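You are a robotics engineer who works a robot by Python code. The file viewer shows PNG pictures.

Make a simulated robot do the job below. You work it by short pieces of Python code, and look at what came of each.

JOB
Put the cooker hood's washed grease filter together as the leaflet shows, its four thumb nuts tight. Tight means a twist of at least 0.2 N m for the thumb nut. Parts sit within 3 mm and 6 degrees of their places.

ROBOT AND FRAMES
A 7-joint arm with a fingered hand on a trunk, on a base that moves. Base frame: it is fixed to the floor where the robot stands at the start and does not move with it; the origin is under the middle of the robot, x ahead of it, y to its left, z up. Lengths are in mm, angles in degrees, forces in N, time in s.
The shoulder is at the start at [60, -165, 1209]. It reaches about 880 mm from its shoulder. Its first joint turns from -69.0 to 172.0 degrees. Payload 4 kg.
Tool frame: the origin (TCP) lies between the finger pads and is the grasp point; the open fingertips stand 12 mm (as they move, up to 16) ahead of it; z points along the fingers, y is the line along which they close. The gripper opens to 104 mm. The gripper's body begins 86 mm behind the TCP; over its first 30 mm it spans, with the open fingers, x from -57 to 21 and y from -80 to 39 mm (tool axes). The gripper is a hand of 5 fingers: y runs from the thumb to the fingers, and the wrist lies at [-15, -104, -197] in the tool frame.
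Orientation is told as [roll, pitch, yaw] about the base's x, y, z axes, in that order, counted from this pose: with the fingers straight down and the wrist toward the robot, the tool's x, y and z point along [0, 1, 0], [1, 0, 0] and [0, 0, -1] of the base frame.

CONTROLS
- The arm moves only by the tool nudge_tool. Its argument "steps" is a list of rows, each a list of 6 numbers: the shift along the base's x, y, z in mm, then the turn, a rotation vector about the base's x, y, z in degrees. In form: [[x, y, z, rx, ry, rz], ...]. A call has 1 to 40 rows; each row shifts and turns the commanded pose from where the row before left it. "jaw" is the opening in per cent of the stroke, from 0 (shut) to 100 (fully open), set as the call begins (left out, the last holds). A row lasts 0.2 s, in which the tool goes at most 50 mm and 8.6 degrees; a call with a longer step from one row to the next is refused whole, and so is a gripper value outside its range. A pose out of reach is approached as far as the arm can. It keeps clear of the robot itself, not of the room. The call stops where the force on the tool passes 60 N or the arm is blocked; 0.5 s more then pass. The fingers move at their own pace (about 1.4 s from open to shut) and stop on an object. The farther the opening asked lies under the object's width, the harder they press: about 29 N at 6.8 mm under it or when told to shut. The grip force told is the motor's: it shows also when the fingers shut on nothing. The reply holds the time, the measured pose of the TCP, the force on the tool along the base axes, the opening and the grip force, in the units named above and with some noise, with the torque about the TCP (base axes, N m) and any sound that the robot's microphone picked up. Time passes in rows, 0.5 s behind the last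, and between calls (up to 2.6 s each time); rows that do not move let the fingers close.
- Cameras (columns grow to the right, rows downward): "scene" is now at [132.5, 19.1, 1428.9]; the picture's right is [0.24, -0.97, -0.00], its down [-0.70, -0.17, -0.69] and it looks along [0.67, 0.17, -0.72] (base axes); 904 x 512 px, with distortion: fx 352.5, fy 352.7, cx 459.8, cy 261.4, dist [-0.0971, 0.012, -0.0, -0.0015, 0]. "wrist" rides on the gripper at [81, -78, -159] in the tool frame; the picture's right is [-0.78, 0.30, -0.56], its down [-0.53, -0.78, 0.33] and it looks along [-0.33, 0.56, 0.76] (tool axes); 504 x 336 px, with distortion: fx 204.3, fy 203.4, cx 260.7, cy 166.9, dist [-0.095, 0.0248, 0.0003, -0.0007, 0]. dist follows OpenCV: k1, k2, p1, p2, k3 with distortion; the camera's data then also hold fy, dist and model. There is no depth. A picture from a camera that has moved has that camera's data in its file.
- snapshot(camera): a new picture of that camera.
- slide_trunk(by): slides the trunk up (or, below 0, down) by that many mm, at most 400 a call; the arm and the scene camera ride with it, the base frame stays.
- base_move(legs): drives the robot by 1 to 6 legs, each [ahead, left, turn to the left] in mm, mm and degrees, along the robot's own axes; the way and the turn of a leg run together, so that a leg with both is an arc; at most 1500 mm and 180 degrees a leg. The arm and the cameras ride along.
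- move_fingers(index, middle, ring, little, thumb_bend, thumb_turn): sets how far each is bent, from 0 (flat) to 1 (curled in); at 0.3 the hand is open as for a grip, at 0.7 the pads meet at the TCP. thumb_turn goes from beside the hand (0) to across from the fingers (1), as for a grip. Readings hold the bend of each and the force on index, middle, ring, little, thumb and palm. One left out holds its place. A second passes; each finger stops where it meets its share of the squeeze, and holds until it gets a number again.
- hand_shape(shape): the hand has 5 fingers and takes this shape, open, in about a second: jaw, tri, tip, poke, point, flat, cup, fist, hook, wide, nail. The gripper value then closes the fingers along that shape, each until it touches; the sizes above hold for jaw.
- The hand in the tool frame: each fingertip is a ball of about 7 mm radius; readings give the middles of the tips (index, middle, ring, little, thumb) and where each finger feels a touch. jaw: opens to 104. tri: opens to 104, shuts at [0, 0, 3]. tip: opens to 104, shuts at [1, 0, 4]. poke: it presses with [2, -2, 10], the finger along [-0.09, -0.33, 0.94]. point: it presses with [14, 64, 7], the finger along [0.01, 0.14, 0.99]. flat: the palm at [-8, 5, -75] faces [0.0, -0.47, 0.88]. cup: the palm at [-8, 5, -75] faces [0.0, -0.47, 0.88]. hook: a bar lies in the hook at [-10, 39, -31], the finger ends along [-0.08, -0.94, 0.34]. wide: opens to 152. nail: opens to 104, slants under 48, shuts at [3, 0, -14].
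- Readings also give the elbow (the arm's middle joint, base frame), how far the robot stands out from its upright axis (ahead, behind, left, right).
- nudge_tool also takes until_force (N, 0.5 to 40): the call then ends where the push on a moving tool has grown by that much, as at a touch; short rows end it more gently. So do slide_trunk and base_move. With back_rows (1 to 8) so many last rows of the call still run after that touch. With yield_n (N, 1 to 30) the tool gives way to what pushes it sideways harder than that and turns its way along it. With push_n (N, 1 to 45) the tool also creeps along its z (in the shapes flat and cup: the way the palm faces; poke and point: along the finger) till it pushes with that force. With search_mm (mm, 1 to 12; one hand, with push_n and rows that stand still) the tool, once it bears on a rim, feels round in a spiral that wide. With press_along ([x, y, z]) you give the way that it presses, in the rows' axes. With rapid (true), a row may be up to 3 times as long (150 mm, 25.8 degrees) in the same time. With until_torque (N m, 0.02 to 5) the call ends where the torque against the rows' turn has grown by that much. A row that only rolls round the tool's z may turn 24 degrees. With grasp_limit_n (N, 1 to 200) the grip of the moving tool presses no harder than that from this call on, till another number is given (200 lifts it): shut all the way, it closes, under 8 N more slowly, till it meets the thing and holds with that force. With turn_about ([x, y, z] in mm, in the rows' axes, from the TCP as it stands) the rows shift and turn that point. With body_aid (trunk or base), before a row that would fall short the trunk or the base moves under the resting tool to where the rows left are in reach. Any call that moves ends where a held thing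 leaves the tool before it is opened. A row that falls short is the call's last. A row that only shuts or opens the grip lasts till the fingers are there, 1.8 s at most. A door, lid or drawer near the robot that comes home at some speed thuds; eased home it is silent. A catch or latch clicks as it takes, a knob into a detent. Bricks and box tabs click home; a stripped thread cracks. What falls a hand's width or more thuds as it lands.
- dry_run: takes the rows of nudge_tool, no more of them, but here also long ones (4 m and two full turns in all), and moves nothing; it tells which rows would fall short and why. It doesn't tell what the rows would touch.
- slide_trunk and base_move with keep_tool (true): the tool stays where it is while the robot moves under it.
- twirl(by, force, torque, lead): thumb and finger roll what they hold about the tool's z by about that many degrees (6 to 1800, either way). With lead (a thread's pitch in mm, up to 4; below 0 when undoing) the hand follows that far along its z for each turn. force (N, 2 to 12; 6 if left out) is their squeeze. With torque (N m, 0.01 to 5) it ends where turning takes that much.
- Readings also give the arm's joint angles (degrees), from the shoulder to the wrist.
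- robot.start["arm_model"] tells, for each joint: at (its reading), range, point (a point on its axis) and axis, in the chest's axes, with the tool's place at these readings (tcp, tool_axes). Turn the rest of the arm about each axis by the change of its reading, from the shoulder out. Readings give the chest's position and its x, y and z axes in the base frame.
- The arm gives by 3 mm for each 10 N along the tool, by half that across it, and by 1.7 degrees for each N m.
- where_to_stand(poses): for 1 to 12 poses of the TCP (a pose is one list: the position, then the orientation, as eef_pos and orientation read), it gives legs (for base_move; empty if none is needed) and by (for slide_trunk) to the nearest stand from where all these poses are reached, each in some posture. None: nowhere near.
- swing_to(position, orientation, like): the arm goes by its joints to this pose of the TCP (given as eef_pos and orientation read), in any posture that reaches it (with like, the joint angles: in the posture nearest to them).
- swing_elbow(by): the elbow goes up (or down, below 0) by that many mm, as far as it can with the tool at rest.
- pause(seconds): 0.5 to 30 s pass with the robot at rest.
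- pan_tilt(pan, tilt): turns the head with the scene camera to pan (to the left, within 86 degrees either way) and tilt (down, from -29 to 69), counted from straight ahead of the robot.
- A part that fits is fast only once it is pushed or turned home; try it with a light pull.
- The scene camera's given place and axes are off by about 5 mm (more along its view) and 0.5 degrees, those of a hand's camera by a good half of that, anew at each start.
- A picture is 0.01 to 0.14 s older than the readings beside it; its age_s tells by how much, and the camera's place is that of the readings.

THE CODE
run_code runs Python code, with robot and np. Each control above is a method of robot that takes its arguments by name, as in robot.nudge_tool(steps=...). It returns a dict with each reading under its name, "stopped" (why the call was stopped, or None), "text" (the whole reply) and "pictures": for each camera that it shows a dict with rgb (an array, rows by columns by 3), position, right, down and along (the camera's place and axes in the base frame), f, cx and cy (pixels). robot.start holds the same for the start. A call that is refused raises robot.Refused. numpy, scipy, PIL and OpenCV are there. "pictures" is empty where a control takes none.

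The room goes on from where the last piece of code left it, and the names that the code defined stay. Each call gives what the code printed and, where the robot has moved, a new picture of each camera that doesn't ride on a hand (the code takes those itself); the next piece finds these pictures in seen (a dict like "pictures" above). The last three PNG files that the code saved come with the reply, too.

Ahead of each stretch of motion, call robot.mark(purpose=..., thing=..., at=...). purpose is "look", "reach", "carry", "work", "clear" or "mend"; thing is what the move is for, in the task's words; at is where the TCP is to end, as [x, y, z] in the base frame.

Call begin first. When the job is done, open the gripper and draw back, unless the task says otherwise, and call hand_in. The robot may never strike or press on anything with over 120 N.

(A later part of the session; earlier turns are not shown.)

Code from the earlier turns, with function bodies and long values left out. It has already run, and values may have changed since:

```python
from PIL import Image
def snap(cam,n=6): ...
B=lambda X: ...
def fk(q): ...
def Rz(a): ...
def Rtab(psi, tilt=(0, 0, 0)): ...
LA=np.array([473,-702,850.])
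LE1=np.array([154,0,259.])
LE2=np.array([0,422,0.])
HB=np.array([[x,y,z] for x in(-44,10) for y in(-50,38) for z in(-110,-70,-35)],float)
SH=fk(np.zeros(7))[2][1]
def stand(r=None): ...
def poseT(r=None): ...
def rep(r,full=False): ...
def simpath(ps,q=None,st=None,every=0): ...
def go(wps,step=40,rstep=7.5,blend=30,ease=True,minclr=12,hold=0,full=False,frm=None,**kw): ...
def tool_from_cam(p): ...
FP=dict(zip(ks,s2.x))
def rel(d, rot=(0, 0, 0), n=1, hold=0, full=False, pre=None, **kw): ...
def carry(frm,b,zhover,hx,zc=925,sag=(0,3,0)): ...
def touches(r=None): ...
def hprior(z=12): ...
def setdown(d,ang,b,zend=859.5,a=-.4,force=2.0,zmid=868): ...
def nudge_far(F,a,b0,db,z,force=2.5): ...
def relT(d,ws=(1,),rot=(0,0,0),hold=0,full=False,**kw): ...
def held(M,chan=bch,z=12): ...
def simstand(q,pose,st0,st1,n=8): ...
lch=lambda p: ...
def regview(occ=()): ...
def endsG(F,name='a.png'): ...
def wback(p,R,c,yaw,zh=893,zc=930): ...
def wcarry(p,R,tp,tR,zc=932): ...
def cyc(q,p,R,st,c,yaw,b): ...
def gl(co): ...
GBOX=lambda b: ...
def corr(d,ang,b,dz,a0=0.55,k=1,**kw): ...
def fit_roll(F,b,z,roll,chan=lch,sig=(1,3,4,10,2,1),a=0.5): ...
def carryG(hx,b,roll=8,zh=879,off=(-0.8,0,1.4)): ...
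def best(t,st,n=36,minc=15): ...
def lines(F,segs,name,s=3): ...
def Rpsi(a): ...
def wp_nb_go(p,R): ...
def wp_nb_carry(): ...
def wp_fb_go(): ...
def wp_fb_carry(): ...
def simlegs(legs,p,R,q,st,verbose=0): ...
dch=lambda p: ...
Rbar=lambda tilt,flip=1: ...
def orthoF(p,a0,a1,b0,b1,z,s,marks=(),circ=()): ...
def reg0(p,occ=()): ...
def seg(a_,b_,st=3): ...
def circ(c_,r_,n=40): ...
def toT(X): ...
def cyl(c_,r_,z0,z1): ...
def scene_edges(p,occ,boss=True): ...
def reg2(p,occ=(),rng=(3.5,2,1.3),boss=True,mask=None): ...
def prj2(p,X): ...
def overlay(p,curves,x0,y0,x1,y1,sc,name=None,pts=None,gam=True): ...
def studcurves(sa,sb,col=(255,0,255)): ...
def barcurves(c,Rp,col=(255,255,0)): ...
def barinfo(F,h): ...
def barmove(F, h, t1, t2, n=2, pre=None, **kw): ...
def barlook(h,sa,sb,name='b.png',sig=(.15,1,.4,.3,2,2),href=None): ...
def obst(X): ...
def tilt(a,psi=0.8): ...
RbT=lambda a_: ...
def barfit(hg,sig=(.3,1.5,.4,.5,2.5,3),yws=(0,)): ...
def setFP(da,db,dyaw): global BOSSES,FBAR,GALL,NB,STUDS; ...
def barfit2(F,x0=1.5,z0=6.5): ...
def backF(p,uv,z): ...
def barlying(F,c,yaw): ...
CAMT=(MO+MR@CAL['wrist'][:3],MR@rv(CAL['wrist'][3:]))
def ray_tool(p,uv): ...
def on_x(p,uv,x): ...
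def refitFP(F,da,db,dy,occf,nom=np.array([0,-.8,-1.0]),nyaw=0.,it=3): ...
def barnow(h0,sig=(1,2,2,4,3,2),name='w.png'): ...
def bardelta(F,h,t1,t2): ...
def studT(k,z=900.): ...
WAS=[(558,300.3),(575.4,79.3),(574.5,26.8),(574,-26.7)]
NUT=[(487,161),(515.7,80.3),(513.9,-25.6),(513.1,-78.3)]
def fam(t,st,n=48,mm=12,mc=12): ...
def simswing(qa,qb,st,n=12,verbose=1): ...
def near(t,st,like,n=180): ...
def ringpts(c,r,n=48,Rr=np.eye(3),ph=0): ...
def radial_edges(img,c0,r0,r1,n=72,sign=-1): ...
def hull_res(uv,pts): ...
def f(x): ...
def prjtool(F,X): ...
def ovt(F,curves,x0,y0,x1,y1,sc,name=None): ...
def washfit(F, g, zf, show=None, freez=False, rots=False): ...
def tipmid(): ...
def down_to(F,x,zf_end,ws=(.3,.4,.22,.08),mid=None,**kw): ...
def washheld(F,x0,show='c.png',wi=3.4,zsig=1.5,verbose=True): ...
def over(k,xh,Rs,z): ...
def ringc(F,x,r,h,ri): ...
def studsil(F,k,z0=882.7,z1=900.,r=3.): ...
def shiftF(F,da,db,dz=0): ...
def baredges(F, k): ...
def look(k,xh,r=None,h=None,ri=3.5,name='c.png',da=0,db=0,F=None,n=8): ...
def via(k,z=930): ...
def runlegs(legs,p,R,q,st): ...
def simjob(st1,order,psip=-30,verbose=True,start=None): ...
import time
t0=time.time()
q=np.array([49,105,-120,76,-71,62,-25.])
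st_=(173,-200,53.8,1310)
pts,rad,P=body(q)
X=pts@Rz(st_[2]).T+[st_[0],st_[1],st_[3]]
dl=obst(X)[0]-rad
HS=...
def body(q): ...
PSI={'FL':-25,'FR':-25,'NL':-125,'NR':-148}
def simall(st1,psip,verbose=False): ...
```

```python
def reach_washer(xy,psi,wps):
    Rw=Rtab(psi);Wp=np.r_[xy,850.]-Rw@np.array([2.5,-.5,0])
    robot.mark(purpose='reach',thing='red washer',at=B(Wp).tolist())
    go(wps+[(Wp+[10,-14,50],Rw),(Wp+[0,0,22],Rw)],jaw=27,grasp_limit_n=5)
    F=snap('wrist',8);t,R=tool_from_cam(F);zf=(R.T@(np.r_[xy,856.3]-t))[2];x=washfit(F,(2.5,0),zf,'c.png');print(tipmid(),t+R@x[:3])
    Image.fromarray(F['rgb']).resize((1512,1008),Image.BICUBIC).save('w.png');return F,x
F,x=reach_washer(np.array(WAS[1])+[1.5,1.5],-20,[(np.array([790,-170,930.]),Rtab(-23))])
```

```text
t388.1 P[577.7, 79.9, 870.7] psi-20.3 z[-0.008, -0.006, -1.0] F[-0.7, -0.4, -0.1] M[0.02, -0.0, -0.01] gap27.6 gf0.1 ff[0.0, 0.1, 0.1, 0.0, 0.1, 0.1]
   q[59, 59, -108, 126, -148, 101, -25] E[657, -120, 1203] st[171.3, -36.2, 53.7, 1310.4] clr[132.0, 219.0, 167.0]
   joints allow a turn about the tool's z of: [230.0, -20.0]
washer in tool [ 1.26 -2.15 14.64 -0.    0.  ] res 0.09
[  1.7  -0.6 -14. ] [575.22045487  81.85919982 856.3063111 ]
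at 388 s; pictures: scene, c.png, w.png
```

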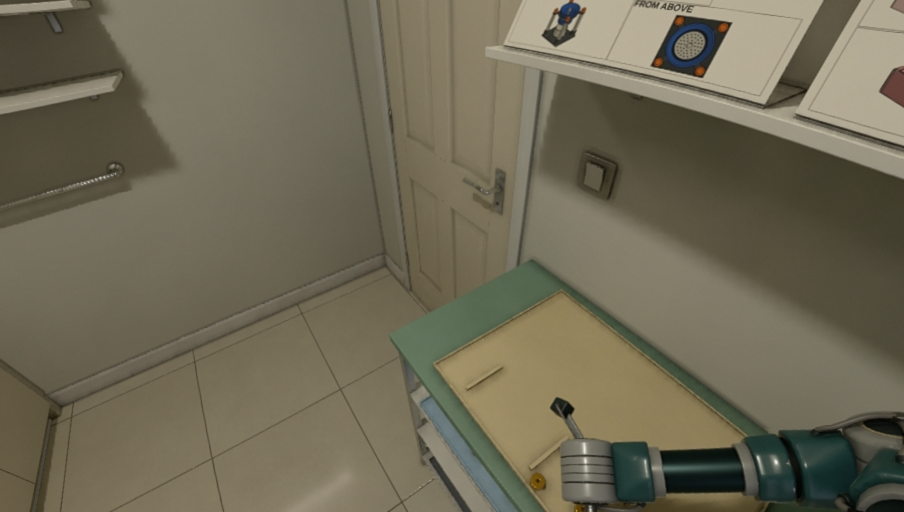

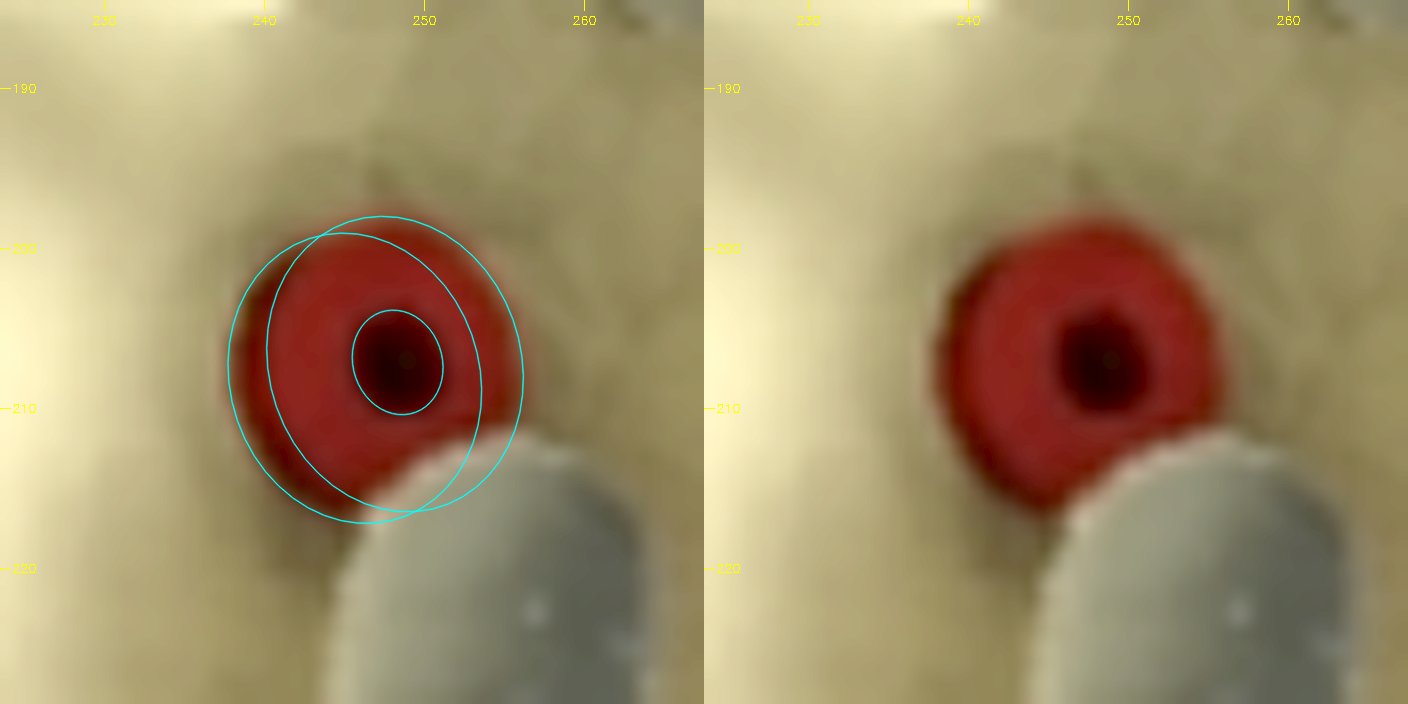

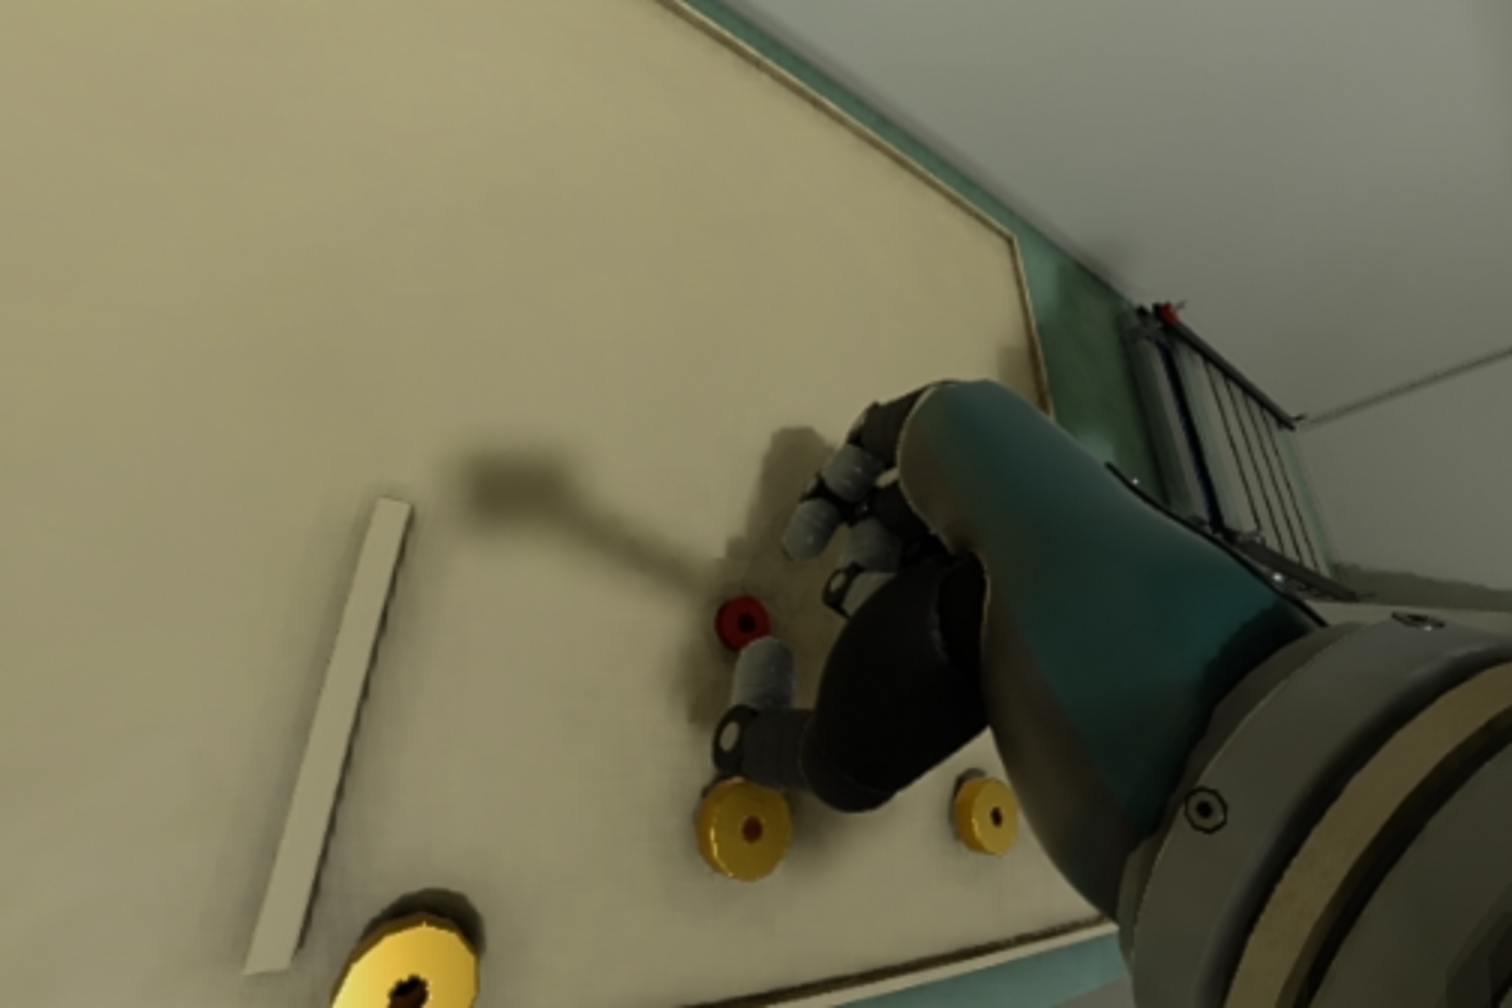

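```python
def grab_washer(F,x,k):
    down_to(F,x,-4.6,mid=np.array([2.0,-.5,0]))
    F=snap('wrist',4);t,R=tool_from_cam(F);zf=(R.T@(np.r_[t[:2],856.3]-t))[2];x=washfit(F,(2.,0),zf)
    d=R@np.array([x[0]-2.0,x[1]+.5,0]);d=d if np.linalg.norm(d)>1.3 else d*0
    r=rep(robot.nudge_tool(steps=[B([d[0],d[1],-1.5]).tolist()+[0,0,0]]+[[0]*6]*4,push_n=3));tc=touches()
    if not(tc[0] or tc[4]): print('no touch');return None,None
    r=rep(robot.nudge_tool(steps=[[0]*6]*3,jaw=0,grasp_limit_n=5,push_n=3))
    robot.mark(purpose='carry',thing='red washer',at=B(studT(k,882)).tolist())
    r=rep(robot.nudge_tool(steps=[[0,0,z,0,0,0] for z in (1,1.5,3,6,8)]),True)
    F=snap('wrist',8);xw=washheld(F,np.array([0.8,-.3,-5.6]),wi=3.5,zsig=.5,verbose=False);print(xw.round(2));return F,xw
F,xw=grab_washer(F,x,'NL')
```

```text
t389.8 P[576.5, 79.9, 853.3] psi-20.2 z[-0.005, -0.004, -1.0] F[-0.1, -0.1, -0.9] M[0.01, 0.01, 0.02] gap27.6 gf0.1 ff[0.0, 0.0, 0.1, 0.0, 0.0, 0.0]
   q[57, 57, -108, 124, -149, 99, -24] E[655, -113, 1196] st[171.2, -36.0, 53.8, 1310.4] clr[131.0, 222.0, 176.0]
   joints allow a turn about the tool's z of: [230.0, -20.0]
washer in tool [ 1.46 -1.56 -4.35  0.    0.  ] res 0.08
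t391.0 P[576.5, 79.4, 848.7] psi-20.2 z[-0.003, -0.004, -1.0] F[1.0, -0.5, 3.1] M[0.03, -0.04, -0.01] gap28.0 gf0.0 ff[3.4, 0.1, 0.0, 0.0, 0.0, 0.0]
   q[57, 57, -108, 123, -150, 99, -24] E[652, -114, 1197] st[170.8, -36.3, 53.7, 1310.4] clr[131.0, 223.0, 179.0]
   mean force: [0.06, -0.1, 1.49] / touch: [[6.3, 17.6, -6.9], -, -, -, -] / joints allow a turn about the tool's z of: [230.0, -20.0]
t392.3 P[576.2, 79.9, 848.5] psi-20.2 z[-0.005, -0.004, -1.0] F[0.4, 0.4, 3.0] M[-0.01, -0.05, 0.01] gap13.2 gf4.9 ff[6.7, 0.1, 0.0, 0.0, 5.4, 0.0]
   q[57, 57, -108, 123, -150, 99, -24] E[652, -114, 1197] st[170.9, -36.1, 53.8, 1310.3] clr[131.0, 223.0, 179.0]
   mean force: [0.47, -0.09, 3.57] / touch: [[2.3, 11.3, -9.4], -, -, -, [-0.4, -9.1, -9.8]] / joints allow a turn about the tool's z of: [230.0, -20.0]
t393.8 P[575.1, 79.7, 866.2] psi-20.2 z[-0.007, -0.005, -1.0] F[0.1, 0.1, -0.1] M[-0.0, -0.03, 0.0] gap11.6 gf4.7 ff[3.7, 0.1, 0.1, 0.1, 4.1, 0.1]
   q[58, 58, -108, 126, -148, 100, -25] E[658, -120, 1202] st[171.2, -36.1, 53.8, 1310.3] clr[131.0, 220.0, 170.0]
   touch: [[0.2, 7.5, -8.6], -, -, -, [0.7, -10.1, -8.5]] / joints allow a turn about the tool's z of: [230.0, -20.0]
   tips[[3.5, 11.7, -14.2], [-8.7, -1.7, -56.3], [-25.3, -6.1, -64.4], [-37.5, -6.2, -68.6], [2.1, -14.9, -15.3]] bend[0.74, 1.0, 1.0, 1.0, 0.5, 1.0]
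[-0.2  -1.26 -5.78 -1.78 -9.52]
at 394 s; pictures: scene, c.png
```

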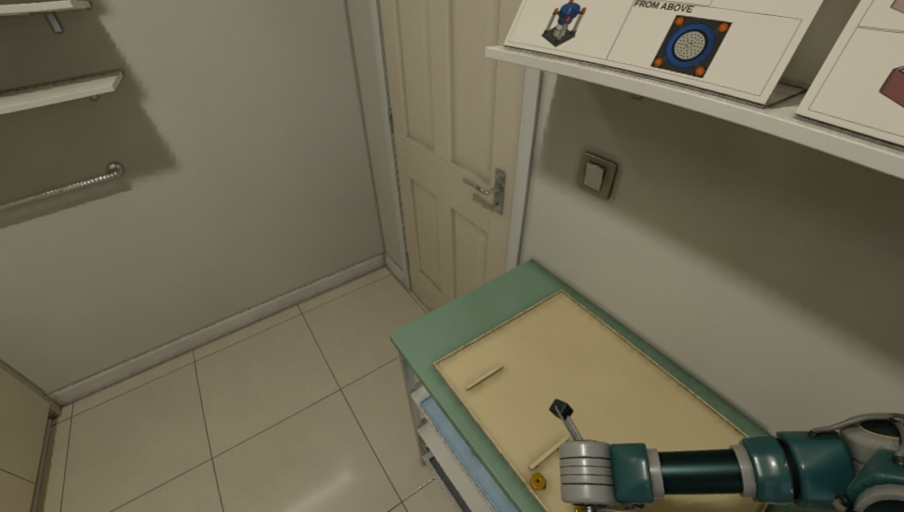

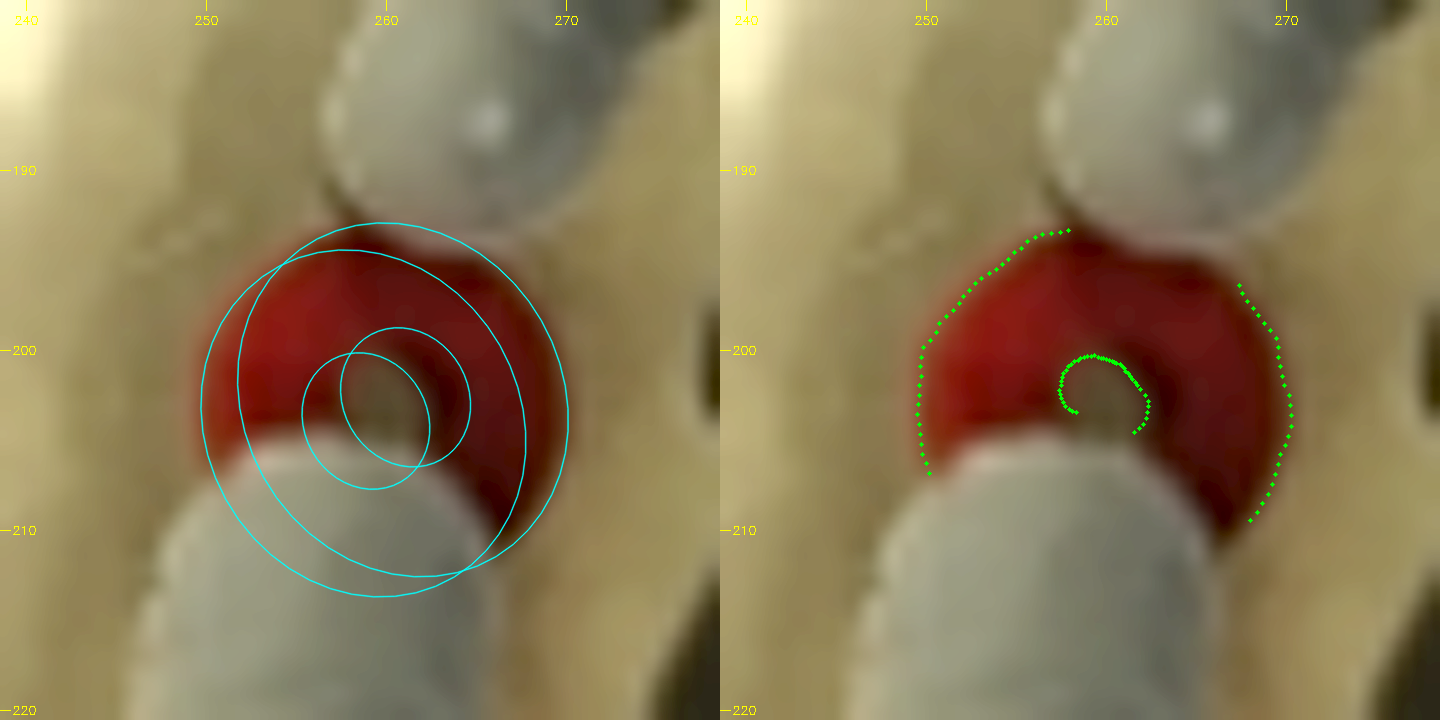

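```python
def alongray(x,z):
    x=np.array(x,float);o=CAMT[0];x[:3]=o+(x[:3]-o)*(z-o[2])/(x[2]-o[2]);return x
xw=alongray(xw,-5.0);print(xw.round(2))
Rs=Rtab(PSI['NL']);p,R=poseT();tgt=over('NL',xw,Rs,923)
go([(p+[6,-6,36],R),(np.array([720,-130,930.]),Rtab(-85)),(np.array([712,-250,930.]),Rtab(-120)),(tgt,Rs)],blend=25)
print(touches())
F,e=look('NL',xw)
Image.fromarray(F['rgb']).resize((1512,1008),Image.BICUBIC).save('w.png')
```

```text
[-0.6  -0.87 -5.   -1.78 -9.52]
t398.5 P[680.6, -307.7, 920.0] psi-125.0 z[-0.002, -0.005, -1.0] F[-0.8, -0.0, -1.0] M[-0.0, -0.03, -0.03] gap11.5 gf4.8 ff[3.7, 0.0, 0.0, 0.1, 3.8, 0.0]
   q[59, 109, -107, 101, -95, 80, -8] E[550, -346, 1353] st[171.0, -38.5, 53.8, 1308.3] clr[34.0, 119.0, 120.0]
   touch: [[0.5, 7.6, -8.1], -, -, -, [-0.8, -9.7, -7.3]] / joints allow a turn about the tool's z of: [360.0, -90.0]
[[0.5, 7.6, -8.1], None, None, None, [-0.8, -9.7, -7.3]]
reg2 [ 1.08  0.49 -0.99 -0.07 -0.03 -0.27] 355 0.3 tool in frame [-98.96 151.42 917.54]
bar edges [(np.float64(-0.3), np.float64(0.38), 43), (np.float64(1.5), np.float64(0.4), 43)]  underside - stud [ 3.55  2.5  22.54]
at 398 s; pictures: scene, c.png, w.png
```

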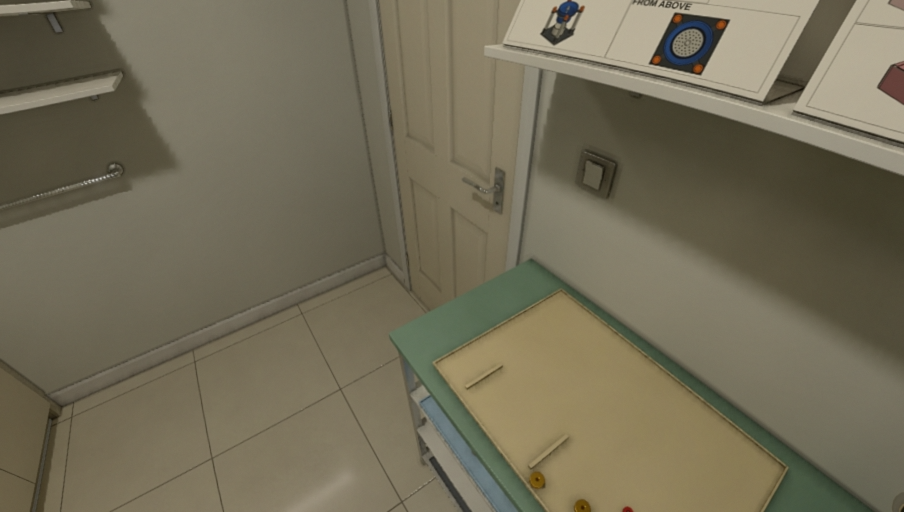

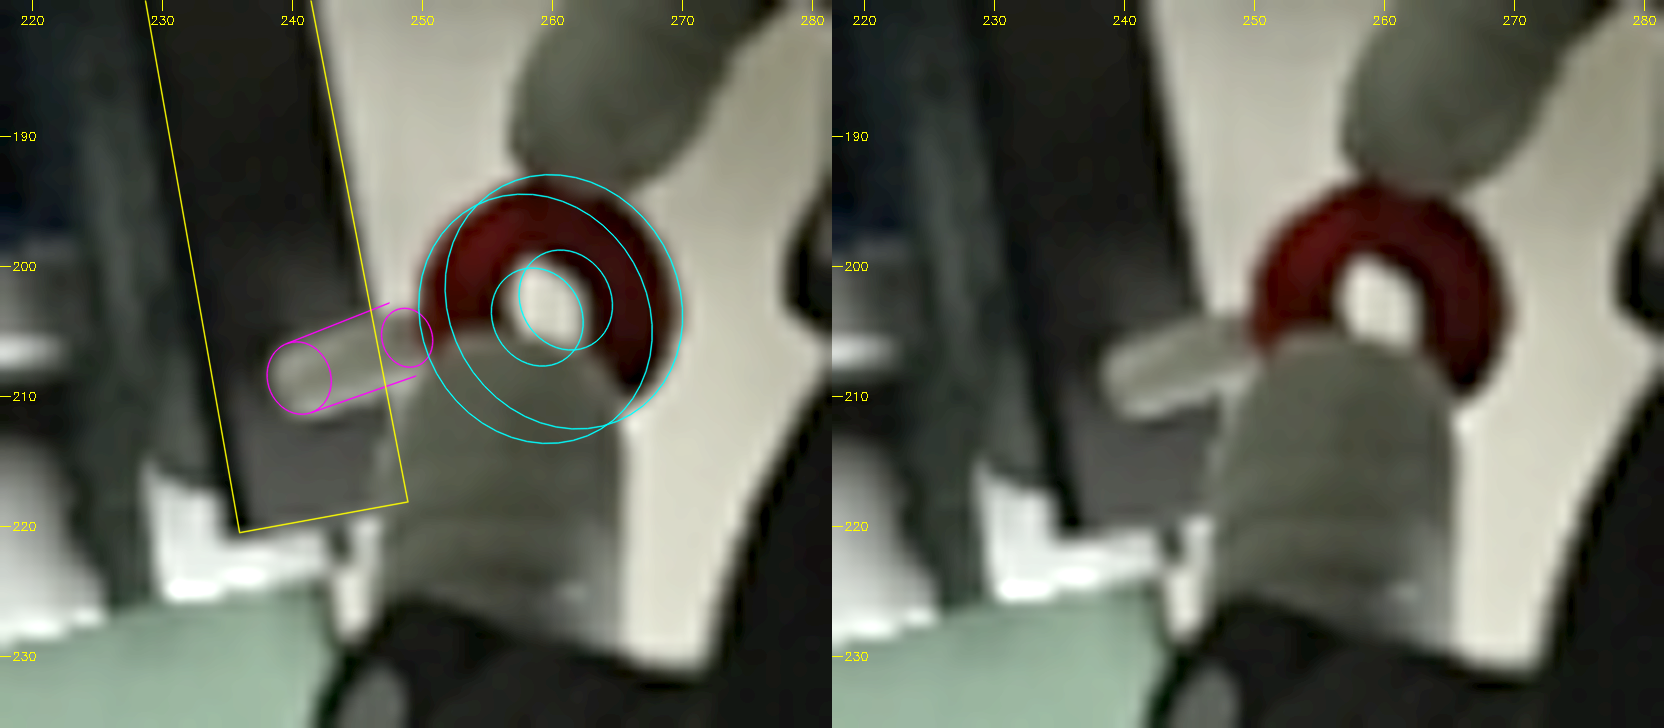

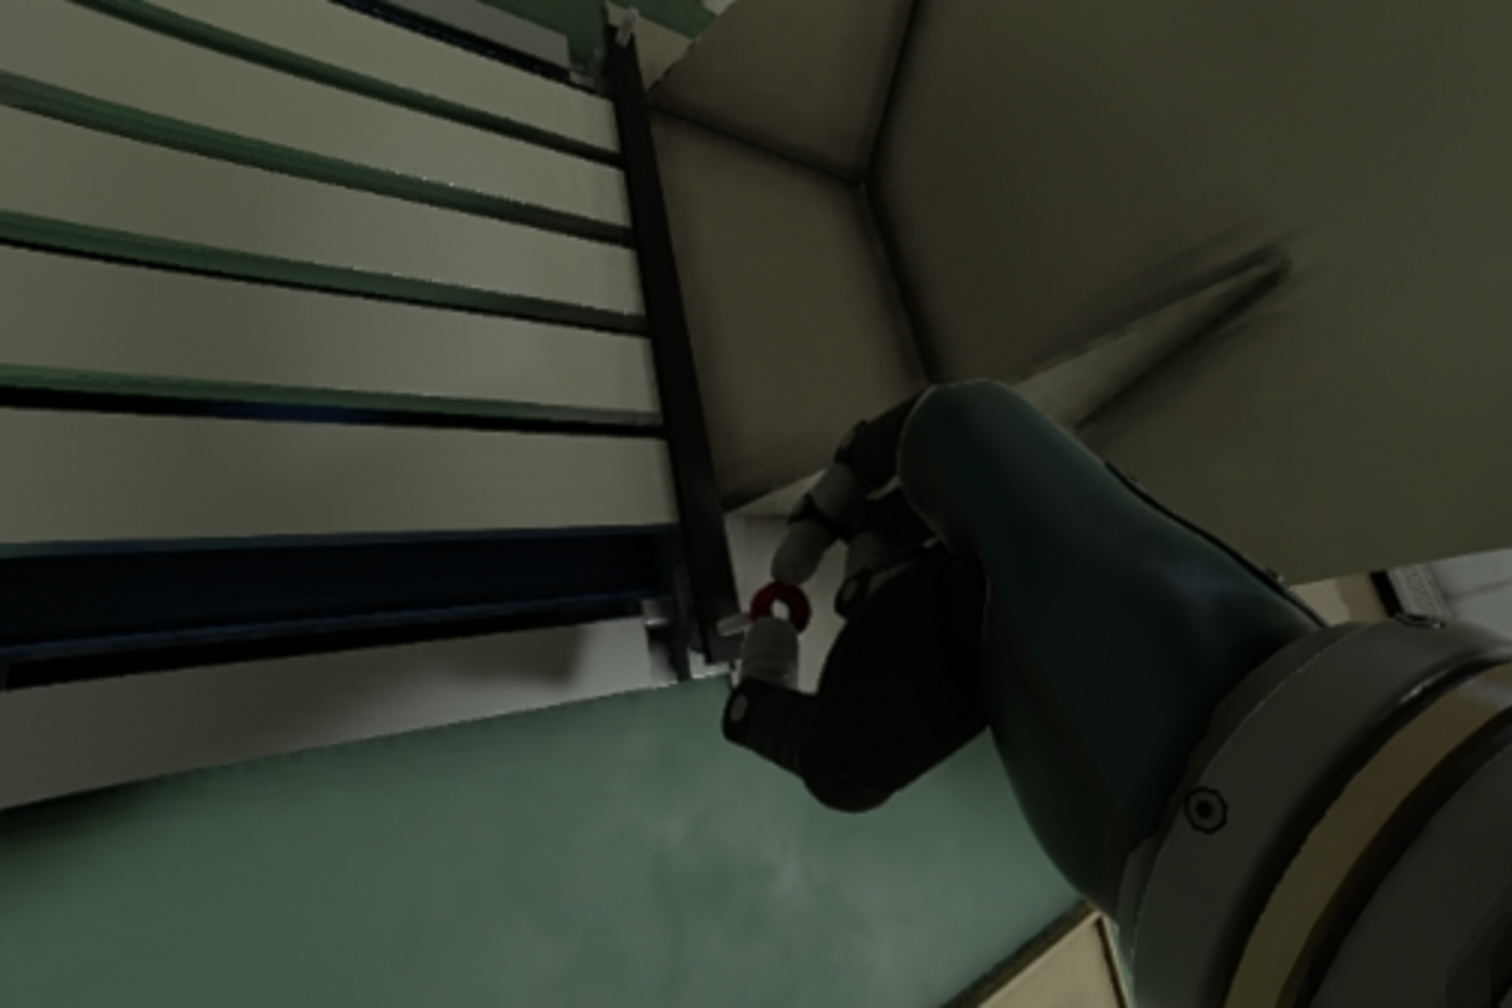

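```python
VG=F
def approach(e,zend,n=3):
    Rf=Rz(FP['yaw']);d=Rf@np.array([-e[0],-e[1],zend-e[2]])
    ws=[(.6,.3),(.4,.4),(0,.22),(0,.08)] if abs(d[2])>8 else [(1,.4),(0,.6)]
    return rep(robot.nudge_tool(steps=[B([d[0]*l,d[1]*l,d[2]*w]).tolist()+[0,0,0] for l,w in ws]))
approach(e+[0,-.2,0],3.5)
F,e=look('NL',xw)
cur=[(np.array([[654,gv,853],[582,gv,1055.]]),(255,255,0)) for gv in(-364,-618)]
cur=[(np.linspace(c_[0][0],c_[0][1],15),c_[1]) for c_ in cur]
overlay(VG,cur,150,0,480,230,5,'g.png')
```

```text
t399.6 P[676.9, -310.0, 899.3] psi-125.1 z[-0.002, -0.005, -1.0] F[0.0, 0.2, 0.0] M[0.03, -0.02, 0.03] gap11.4 gf4.5 ff[3.6, 0.1, 0.0, 0.0, 3.7, 0.0]
   q[58, 107, -109, 100, -95, 76, -7] E[560, -338, 1345] st[171.1, -38.5, 53.8, 1308.3] clr[24.0, 123.0, 114.0]
   touch: [[0.5, 7.0, -9.1], -, -, -, [-1.0, -8.9, -7.1]] / joints allow a turn about the tool's z of: [360.0, -80.0]
reg2 [ 1.19  0.07 -1.53 -0.07 -0.02 -0.29] 309 0.3 tool in frame [-102.96  149.3   897.31]
bar edges [(np.float64(-0.8), np.float64(0.32), 30), (np.float64(1.5), np.float64(0.44), 43)]  underside - stud [-0.45  0.38  2.31]
at 400 s; pictures: scene, c.png, g.png
```

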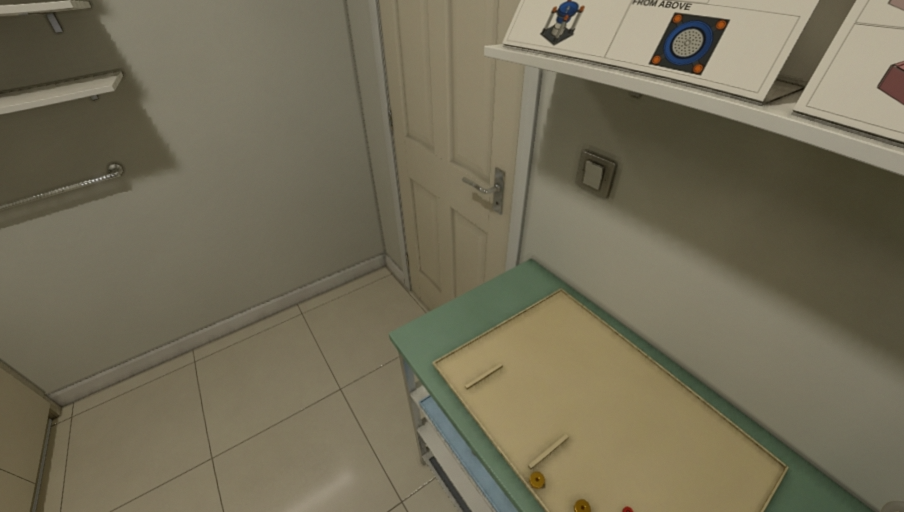

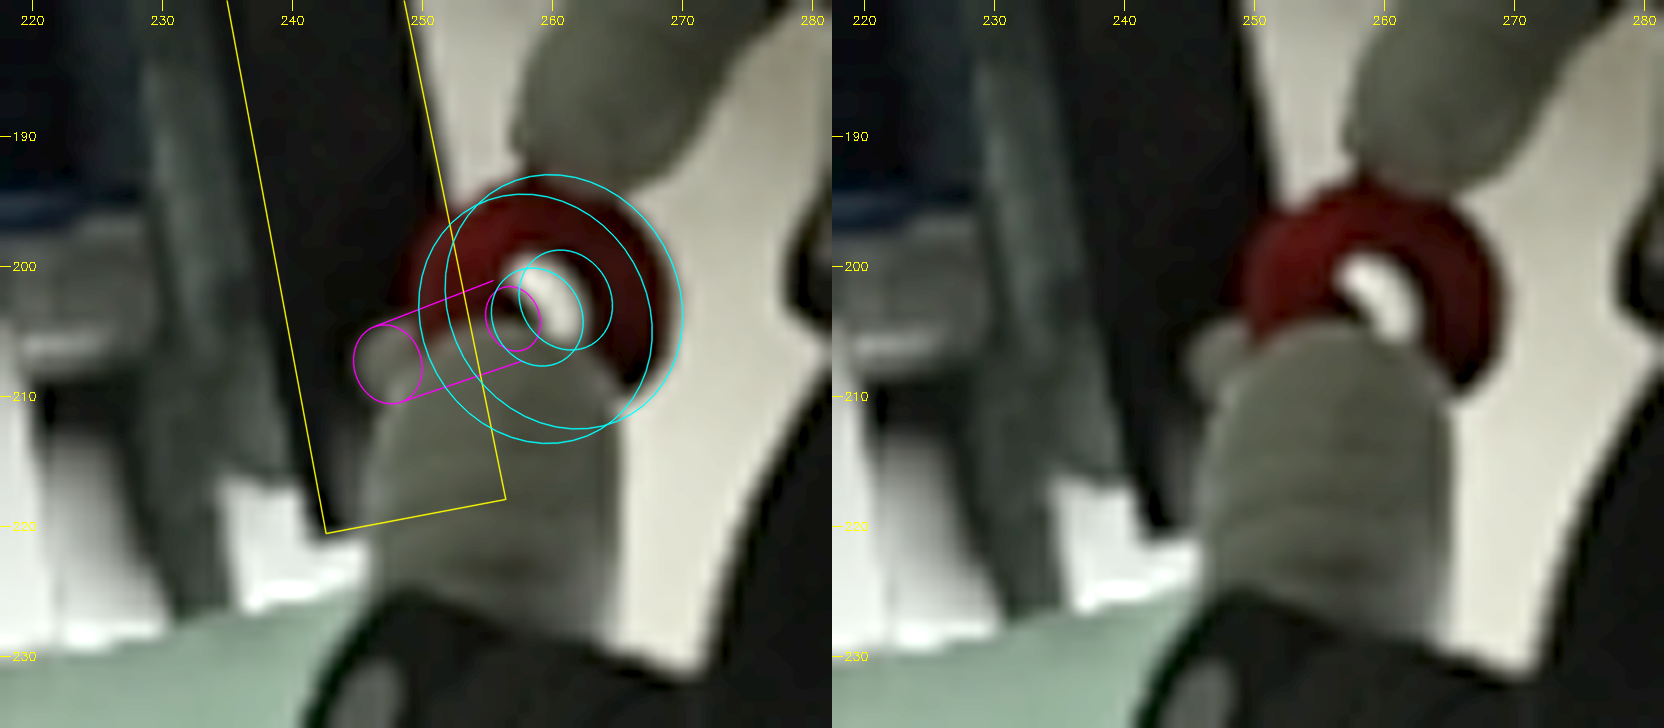

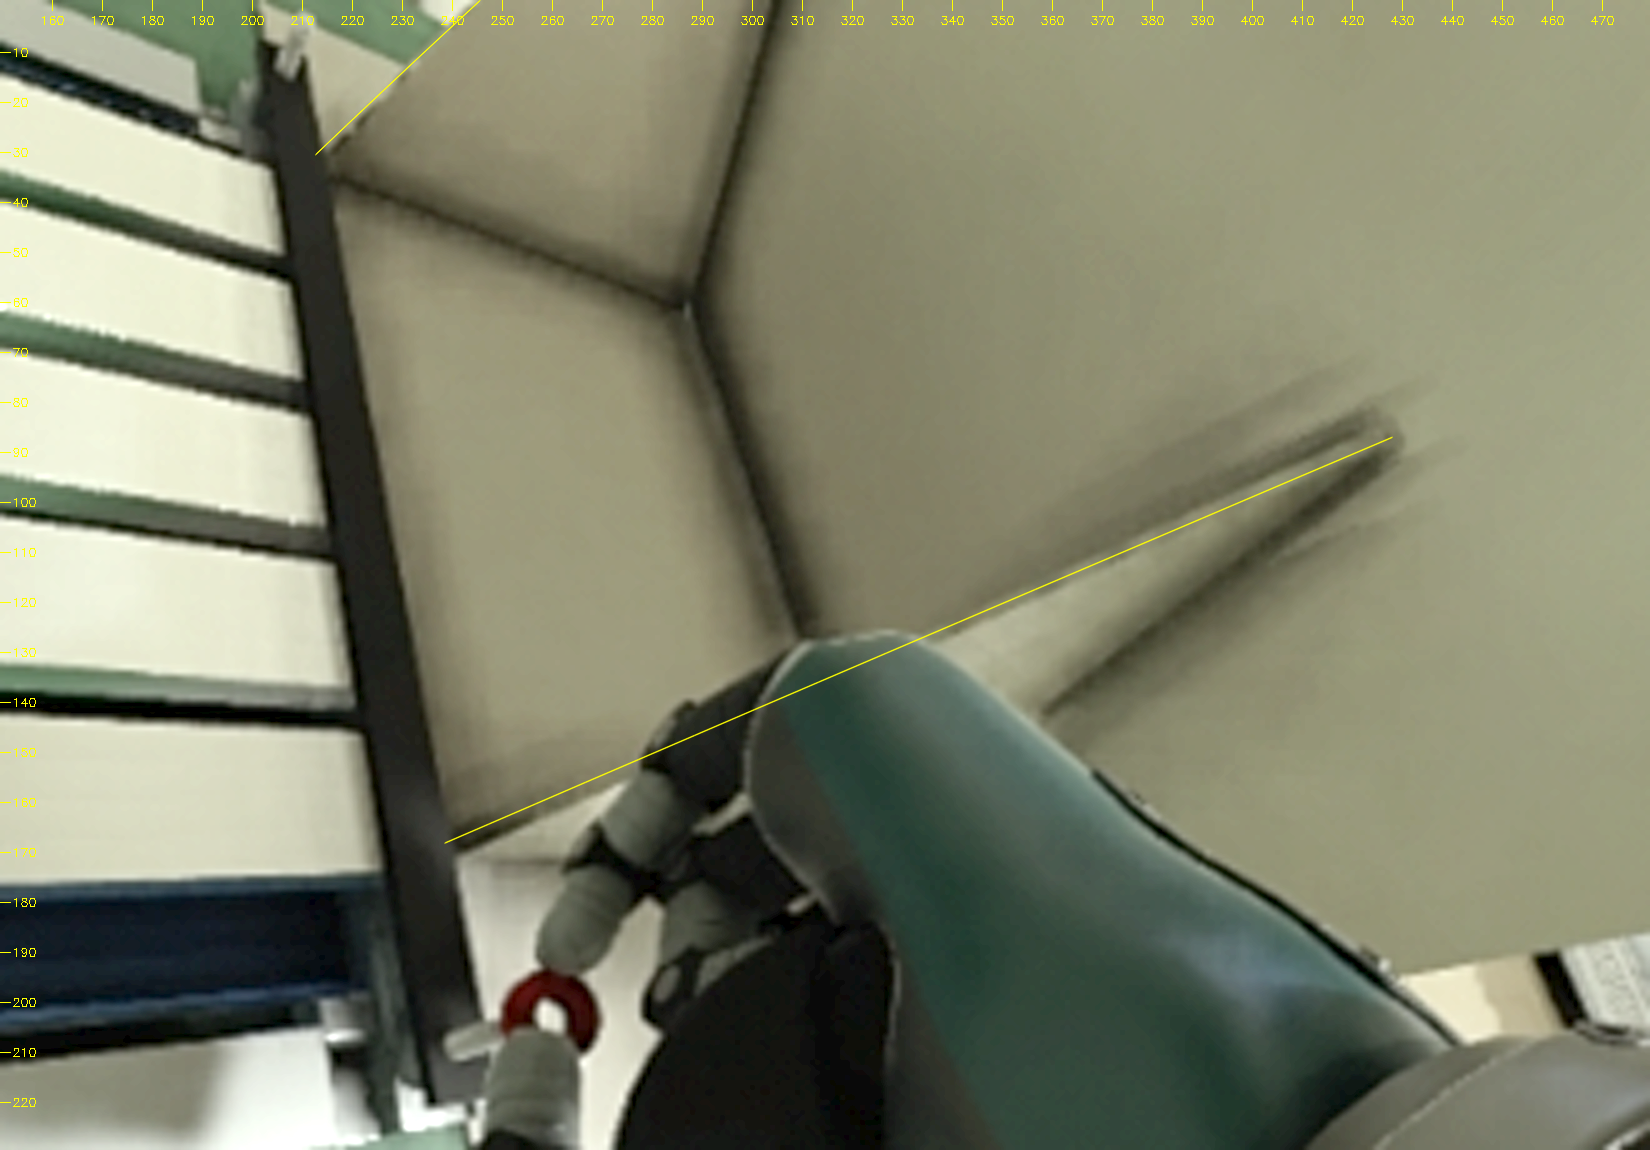

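```python
r=rel([0,0,-8],n=3,hold=1,until_force=2.2);print(touches())
F,e=look('NL',xw)
```

```text
t400.8 P[676.8, -309.8, 892.2] psi-125.1 z[-0.001, -0.004, -1.0] F[-1.2, 1.6, 0.7] M[0.01, -0.0, 0.02] gap11.4 gf5.6 ff[3.6, 0.0, 0.0, 0.0, 4.3, 0.0]
   q[58, 106, -110, 99, -95, 75, -7] E[563, -334, 1342] st[170.8, -38.2, 53.8, 1308.3] clr[21.0, 123.0, 112.0]
   touch: [[-0.1, 6.8, -8.1], -, -, -, [-0.5, -9.3, -6.7]] / joints allow a turn about the tool's z of: [360.0, -80.0]
[[-0.1, 6.8, -8.1], None, None, None, [-0.5, -9.3, -6.7]]
reg2 [ 1.76  1.52 -1.9  -0.04 -0.01 -0.23] 290 0.3 tool in frame [-103.51  149.18  889.42]
bar edges [(np.float64(-1.1), np.float64(0.42), 23), (np.float64(1.3), np.float64(0.45), 43)]  underside - stud [-1.01  0.27 -5.58]
at 401 s; pictures: scene, c.png
```

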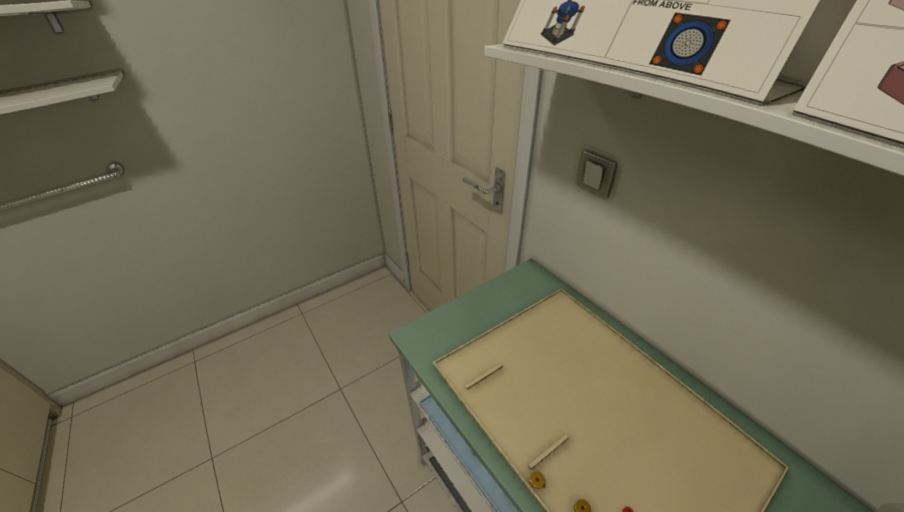

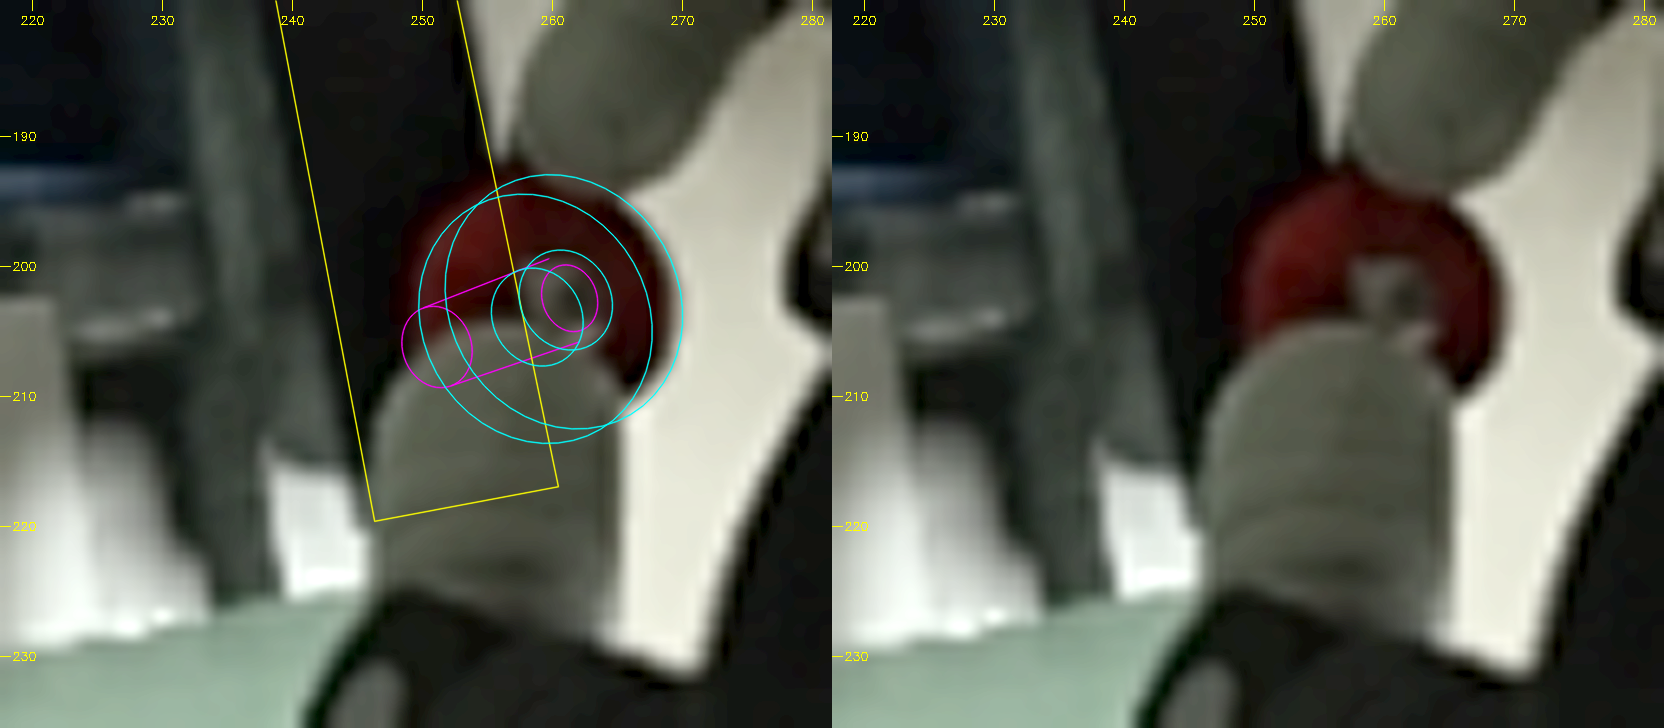

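```python
def letgo(k,d=(.5,0,-7),off=(0,0)):
    rel(list(d),n=2,until_force=3)
    p,R=poseT()
    robot.mark(purpose='clear',thing='red washer',at=B(p+[off[0],off[1],36]).tolist())
    rep(robot.nudge_tool(steps=[[0]*6,[0,0,.6,0,0,0]],jaw=21))
    go([(p+[0,0,20],R),(p+[off[0],off[1],38],R)],step=16,blend=6,minclr=5)
    return look(k,xw)
F,e=letgo('NL',off=(6,6))
```

```text
t401.7 P[677.1, -309.6, 885.2] psi-125.1 z[-0.002, -0.005, -1.0] F[-1.2, 1.0, 1.3] M[0.01, -0.02, 0.01] gap11.4 gf5.1 ff[3.5, 0.1, 0.0, 0.0, 4.2, 0.0]
   q[58, 105, -111, 98, -95, 74, -7] E[569, -331, 1338] st[170.7, -38.3, 53.8, 1308.3] clr[19.0, 122.0, 110.0]
   touch: [[0.1, 6.5, -7.8], -, -, -, [-0.6, -9.4, -7.9]] / joints allow a turn about the tool's z of: [360.0, -80.0]
t403.2 P[677.4, -309.6, 885.6] psi-125.1 z[-0.002, -0.005, -1.0] F[0.6, -0.1, 0.4] M[0.0, 0.01, -0.02] gap21.0 gf0.2 ff[0.0, 0.0, 0.0, 0.0, 0.0, 0.0]
   q[58, 105, -111, 98, -95, 74, -7] E[569, -331, 1338] st[171.0, -38.5, 53.8, 1308.3] clr[20.0, 122.0, 110.0]
   joints allow a turn about the tool's z of: [360.0, -80.0]
t404.5 P[682.1, -303.7, 921.8] psi-125.0 z[-0.003, -0.004, -1.0] F[-0.1, 0.1, 0.3] M[0.01, 0.02, -0.02] gap21.1 gf0.2 ff[0.1, 0.0, 0.0, 0.1, 0.0, 0.0]
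   q[62, 108, -109, 100, -96, 81, -8] E[552, -343, 1352] st[171.5, -38.3, 53.8, 1313.1] clr[39.0, 116.0, 119.0]
   joints allow a turn about the tool's z of: [360.0, -90.0]
reg2 [ 2.48  1.04 -0.6  -0.07 -0.02 -0.23] 359 0.29 tool in frame [-96.69 155.41 920.02]
bar edges [(np.float64(-0.4), np.float64(0.35), 43), (np.float64(1.4), np.float64(0.4), 43)]  underside - stud [ 5.81  6.49 25.02]
at 404 s; pictures: scene, c.png
```

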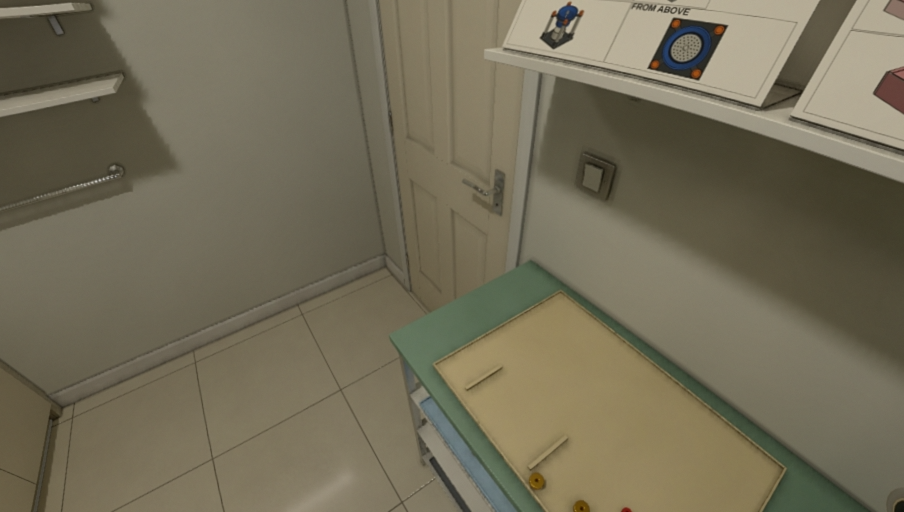

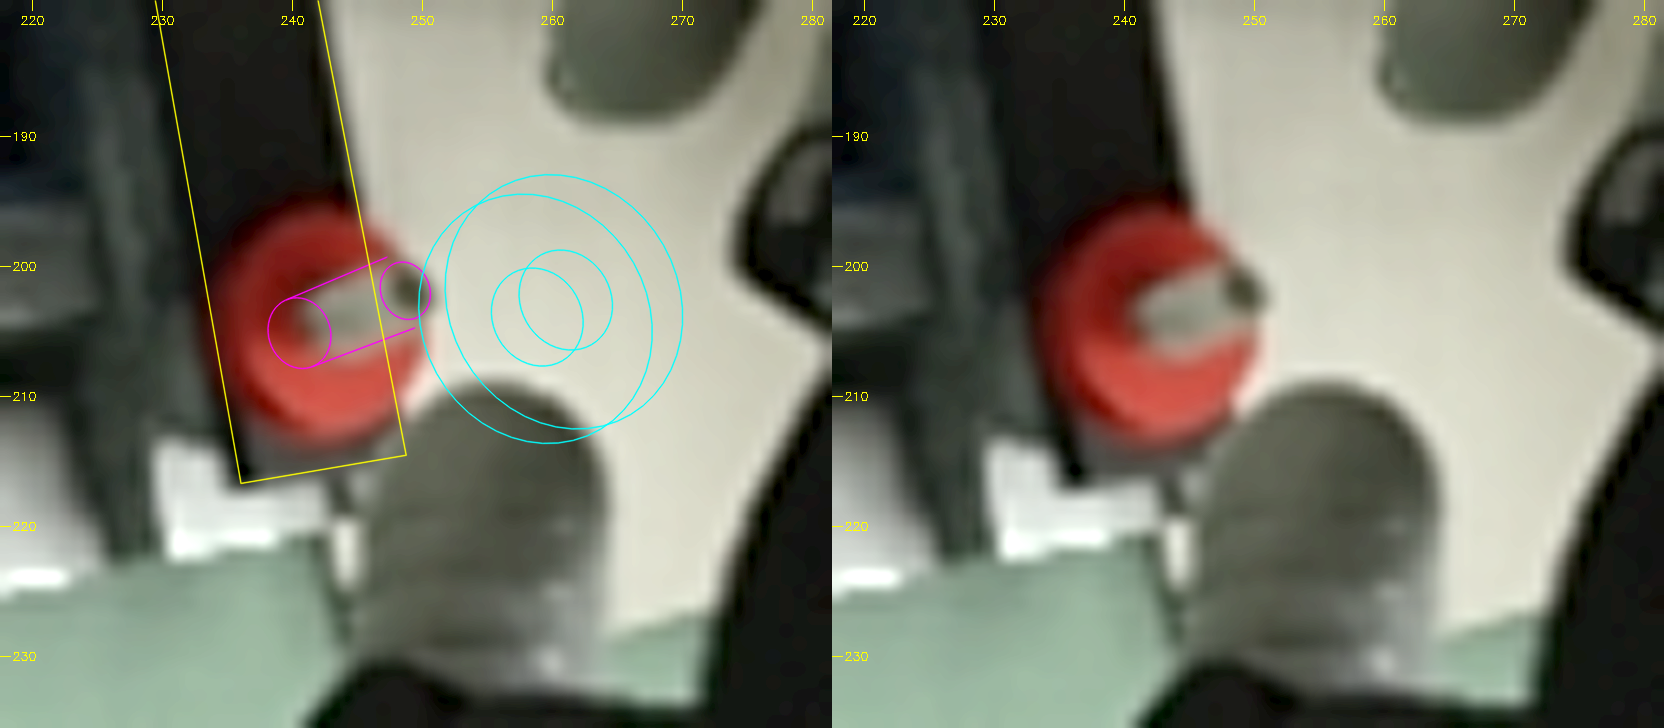

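```python
F,x=reach_washer(np.array(WAS[2])+[0,1.5],-20,[(np.array([712,-250,930.]),Rtab(-120)),(np.array([715,-130,925.]),Rtab(-80))])
```

```text
t408.4 P[575.7, 26.0, 874.9] psi-19.7 z[-0.002, 0.006, -1.0] F[-0.4, -0.6, 0.3] M[0.01, 0.02, 0.0] gap27.4 gf0.0 ff[0.0, 0.0, 0.1, 0.1, 0.0, 0.0]
   q[53, 67, -108, 132, -156, 99, -26] E[652, -174, 1221] st[170.7, -36.2, 53.7, 1312.7] clr[97.0, 228.0, 156.0]
   joints allow a turn about the tool's z of: [230.0, -10.0]
washer in tool [ 1.97 -1.66 18.61 -0.    0.  ] res 0.07
[  2.4    0.05 -14.45] [575.81255688  28.05647081 856.29817059]
at 408 s; pictures: scene, c.png, w.png
```

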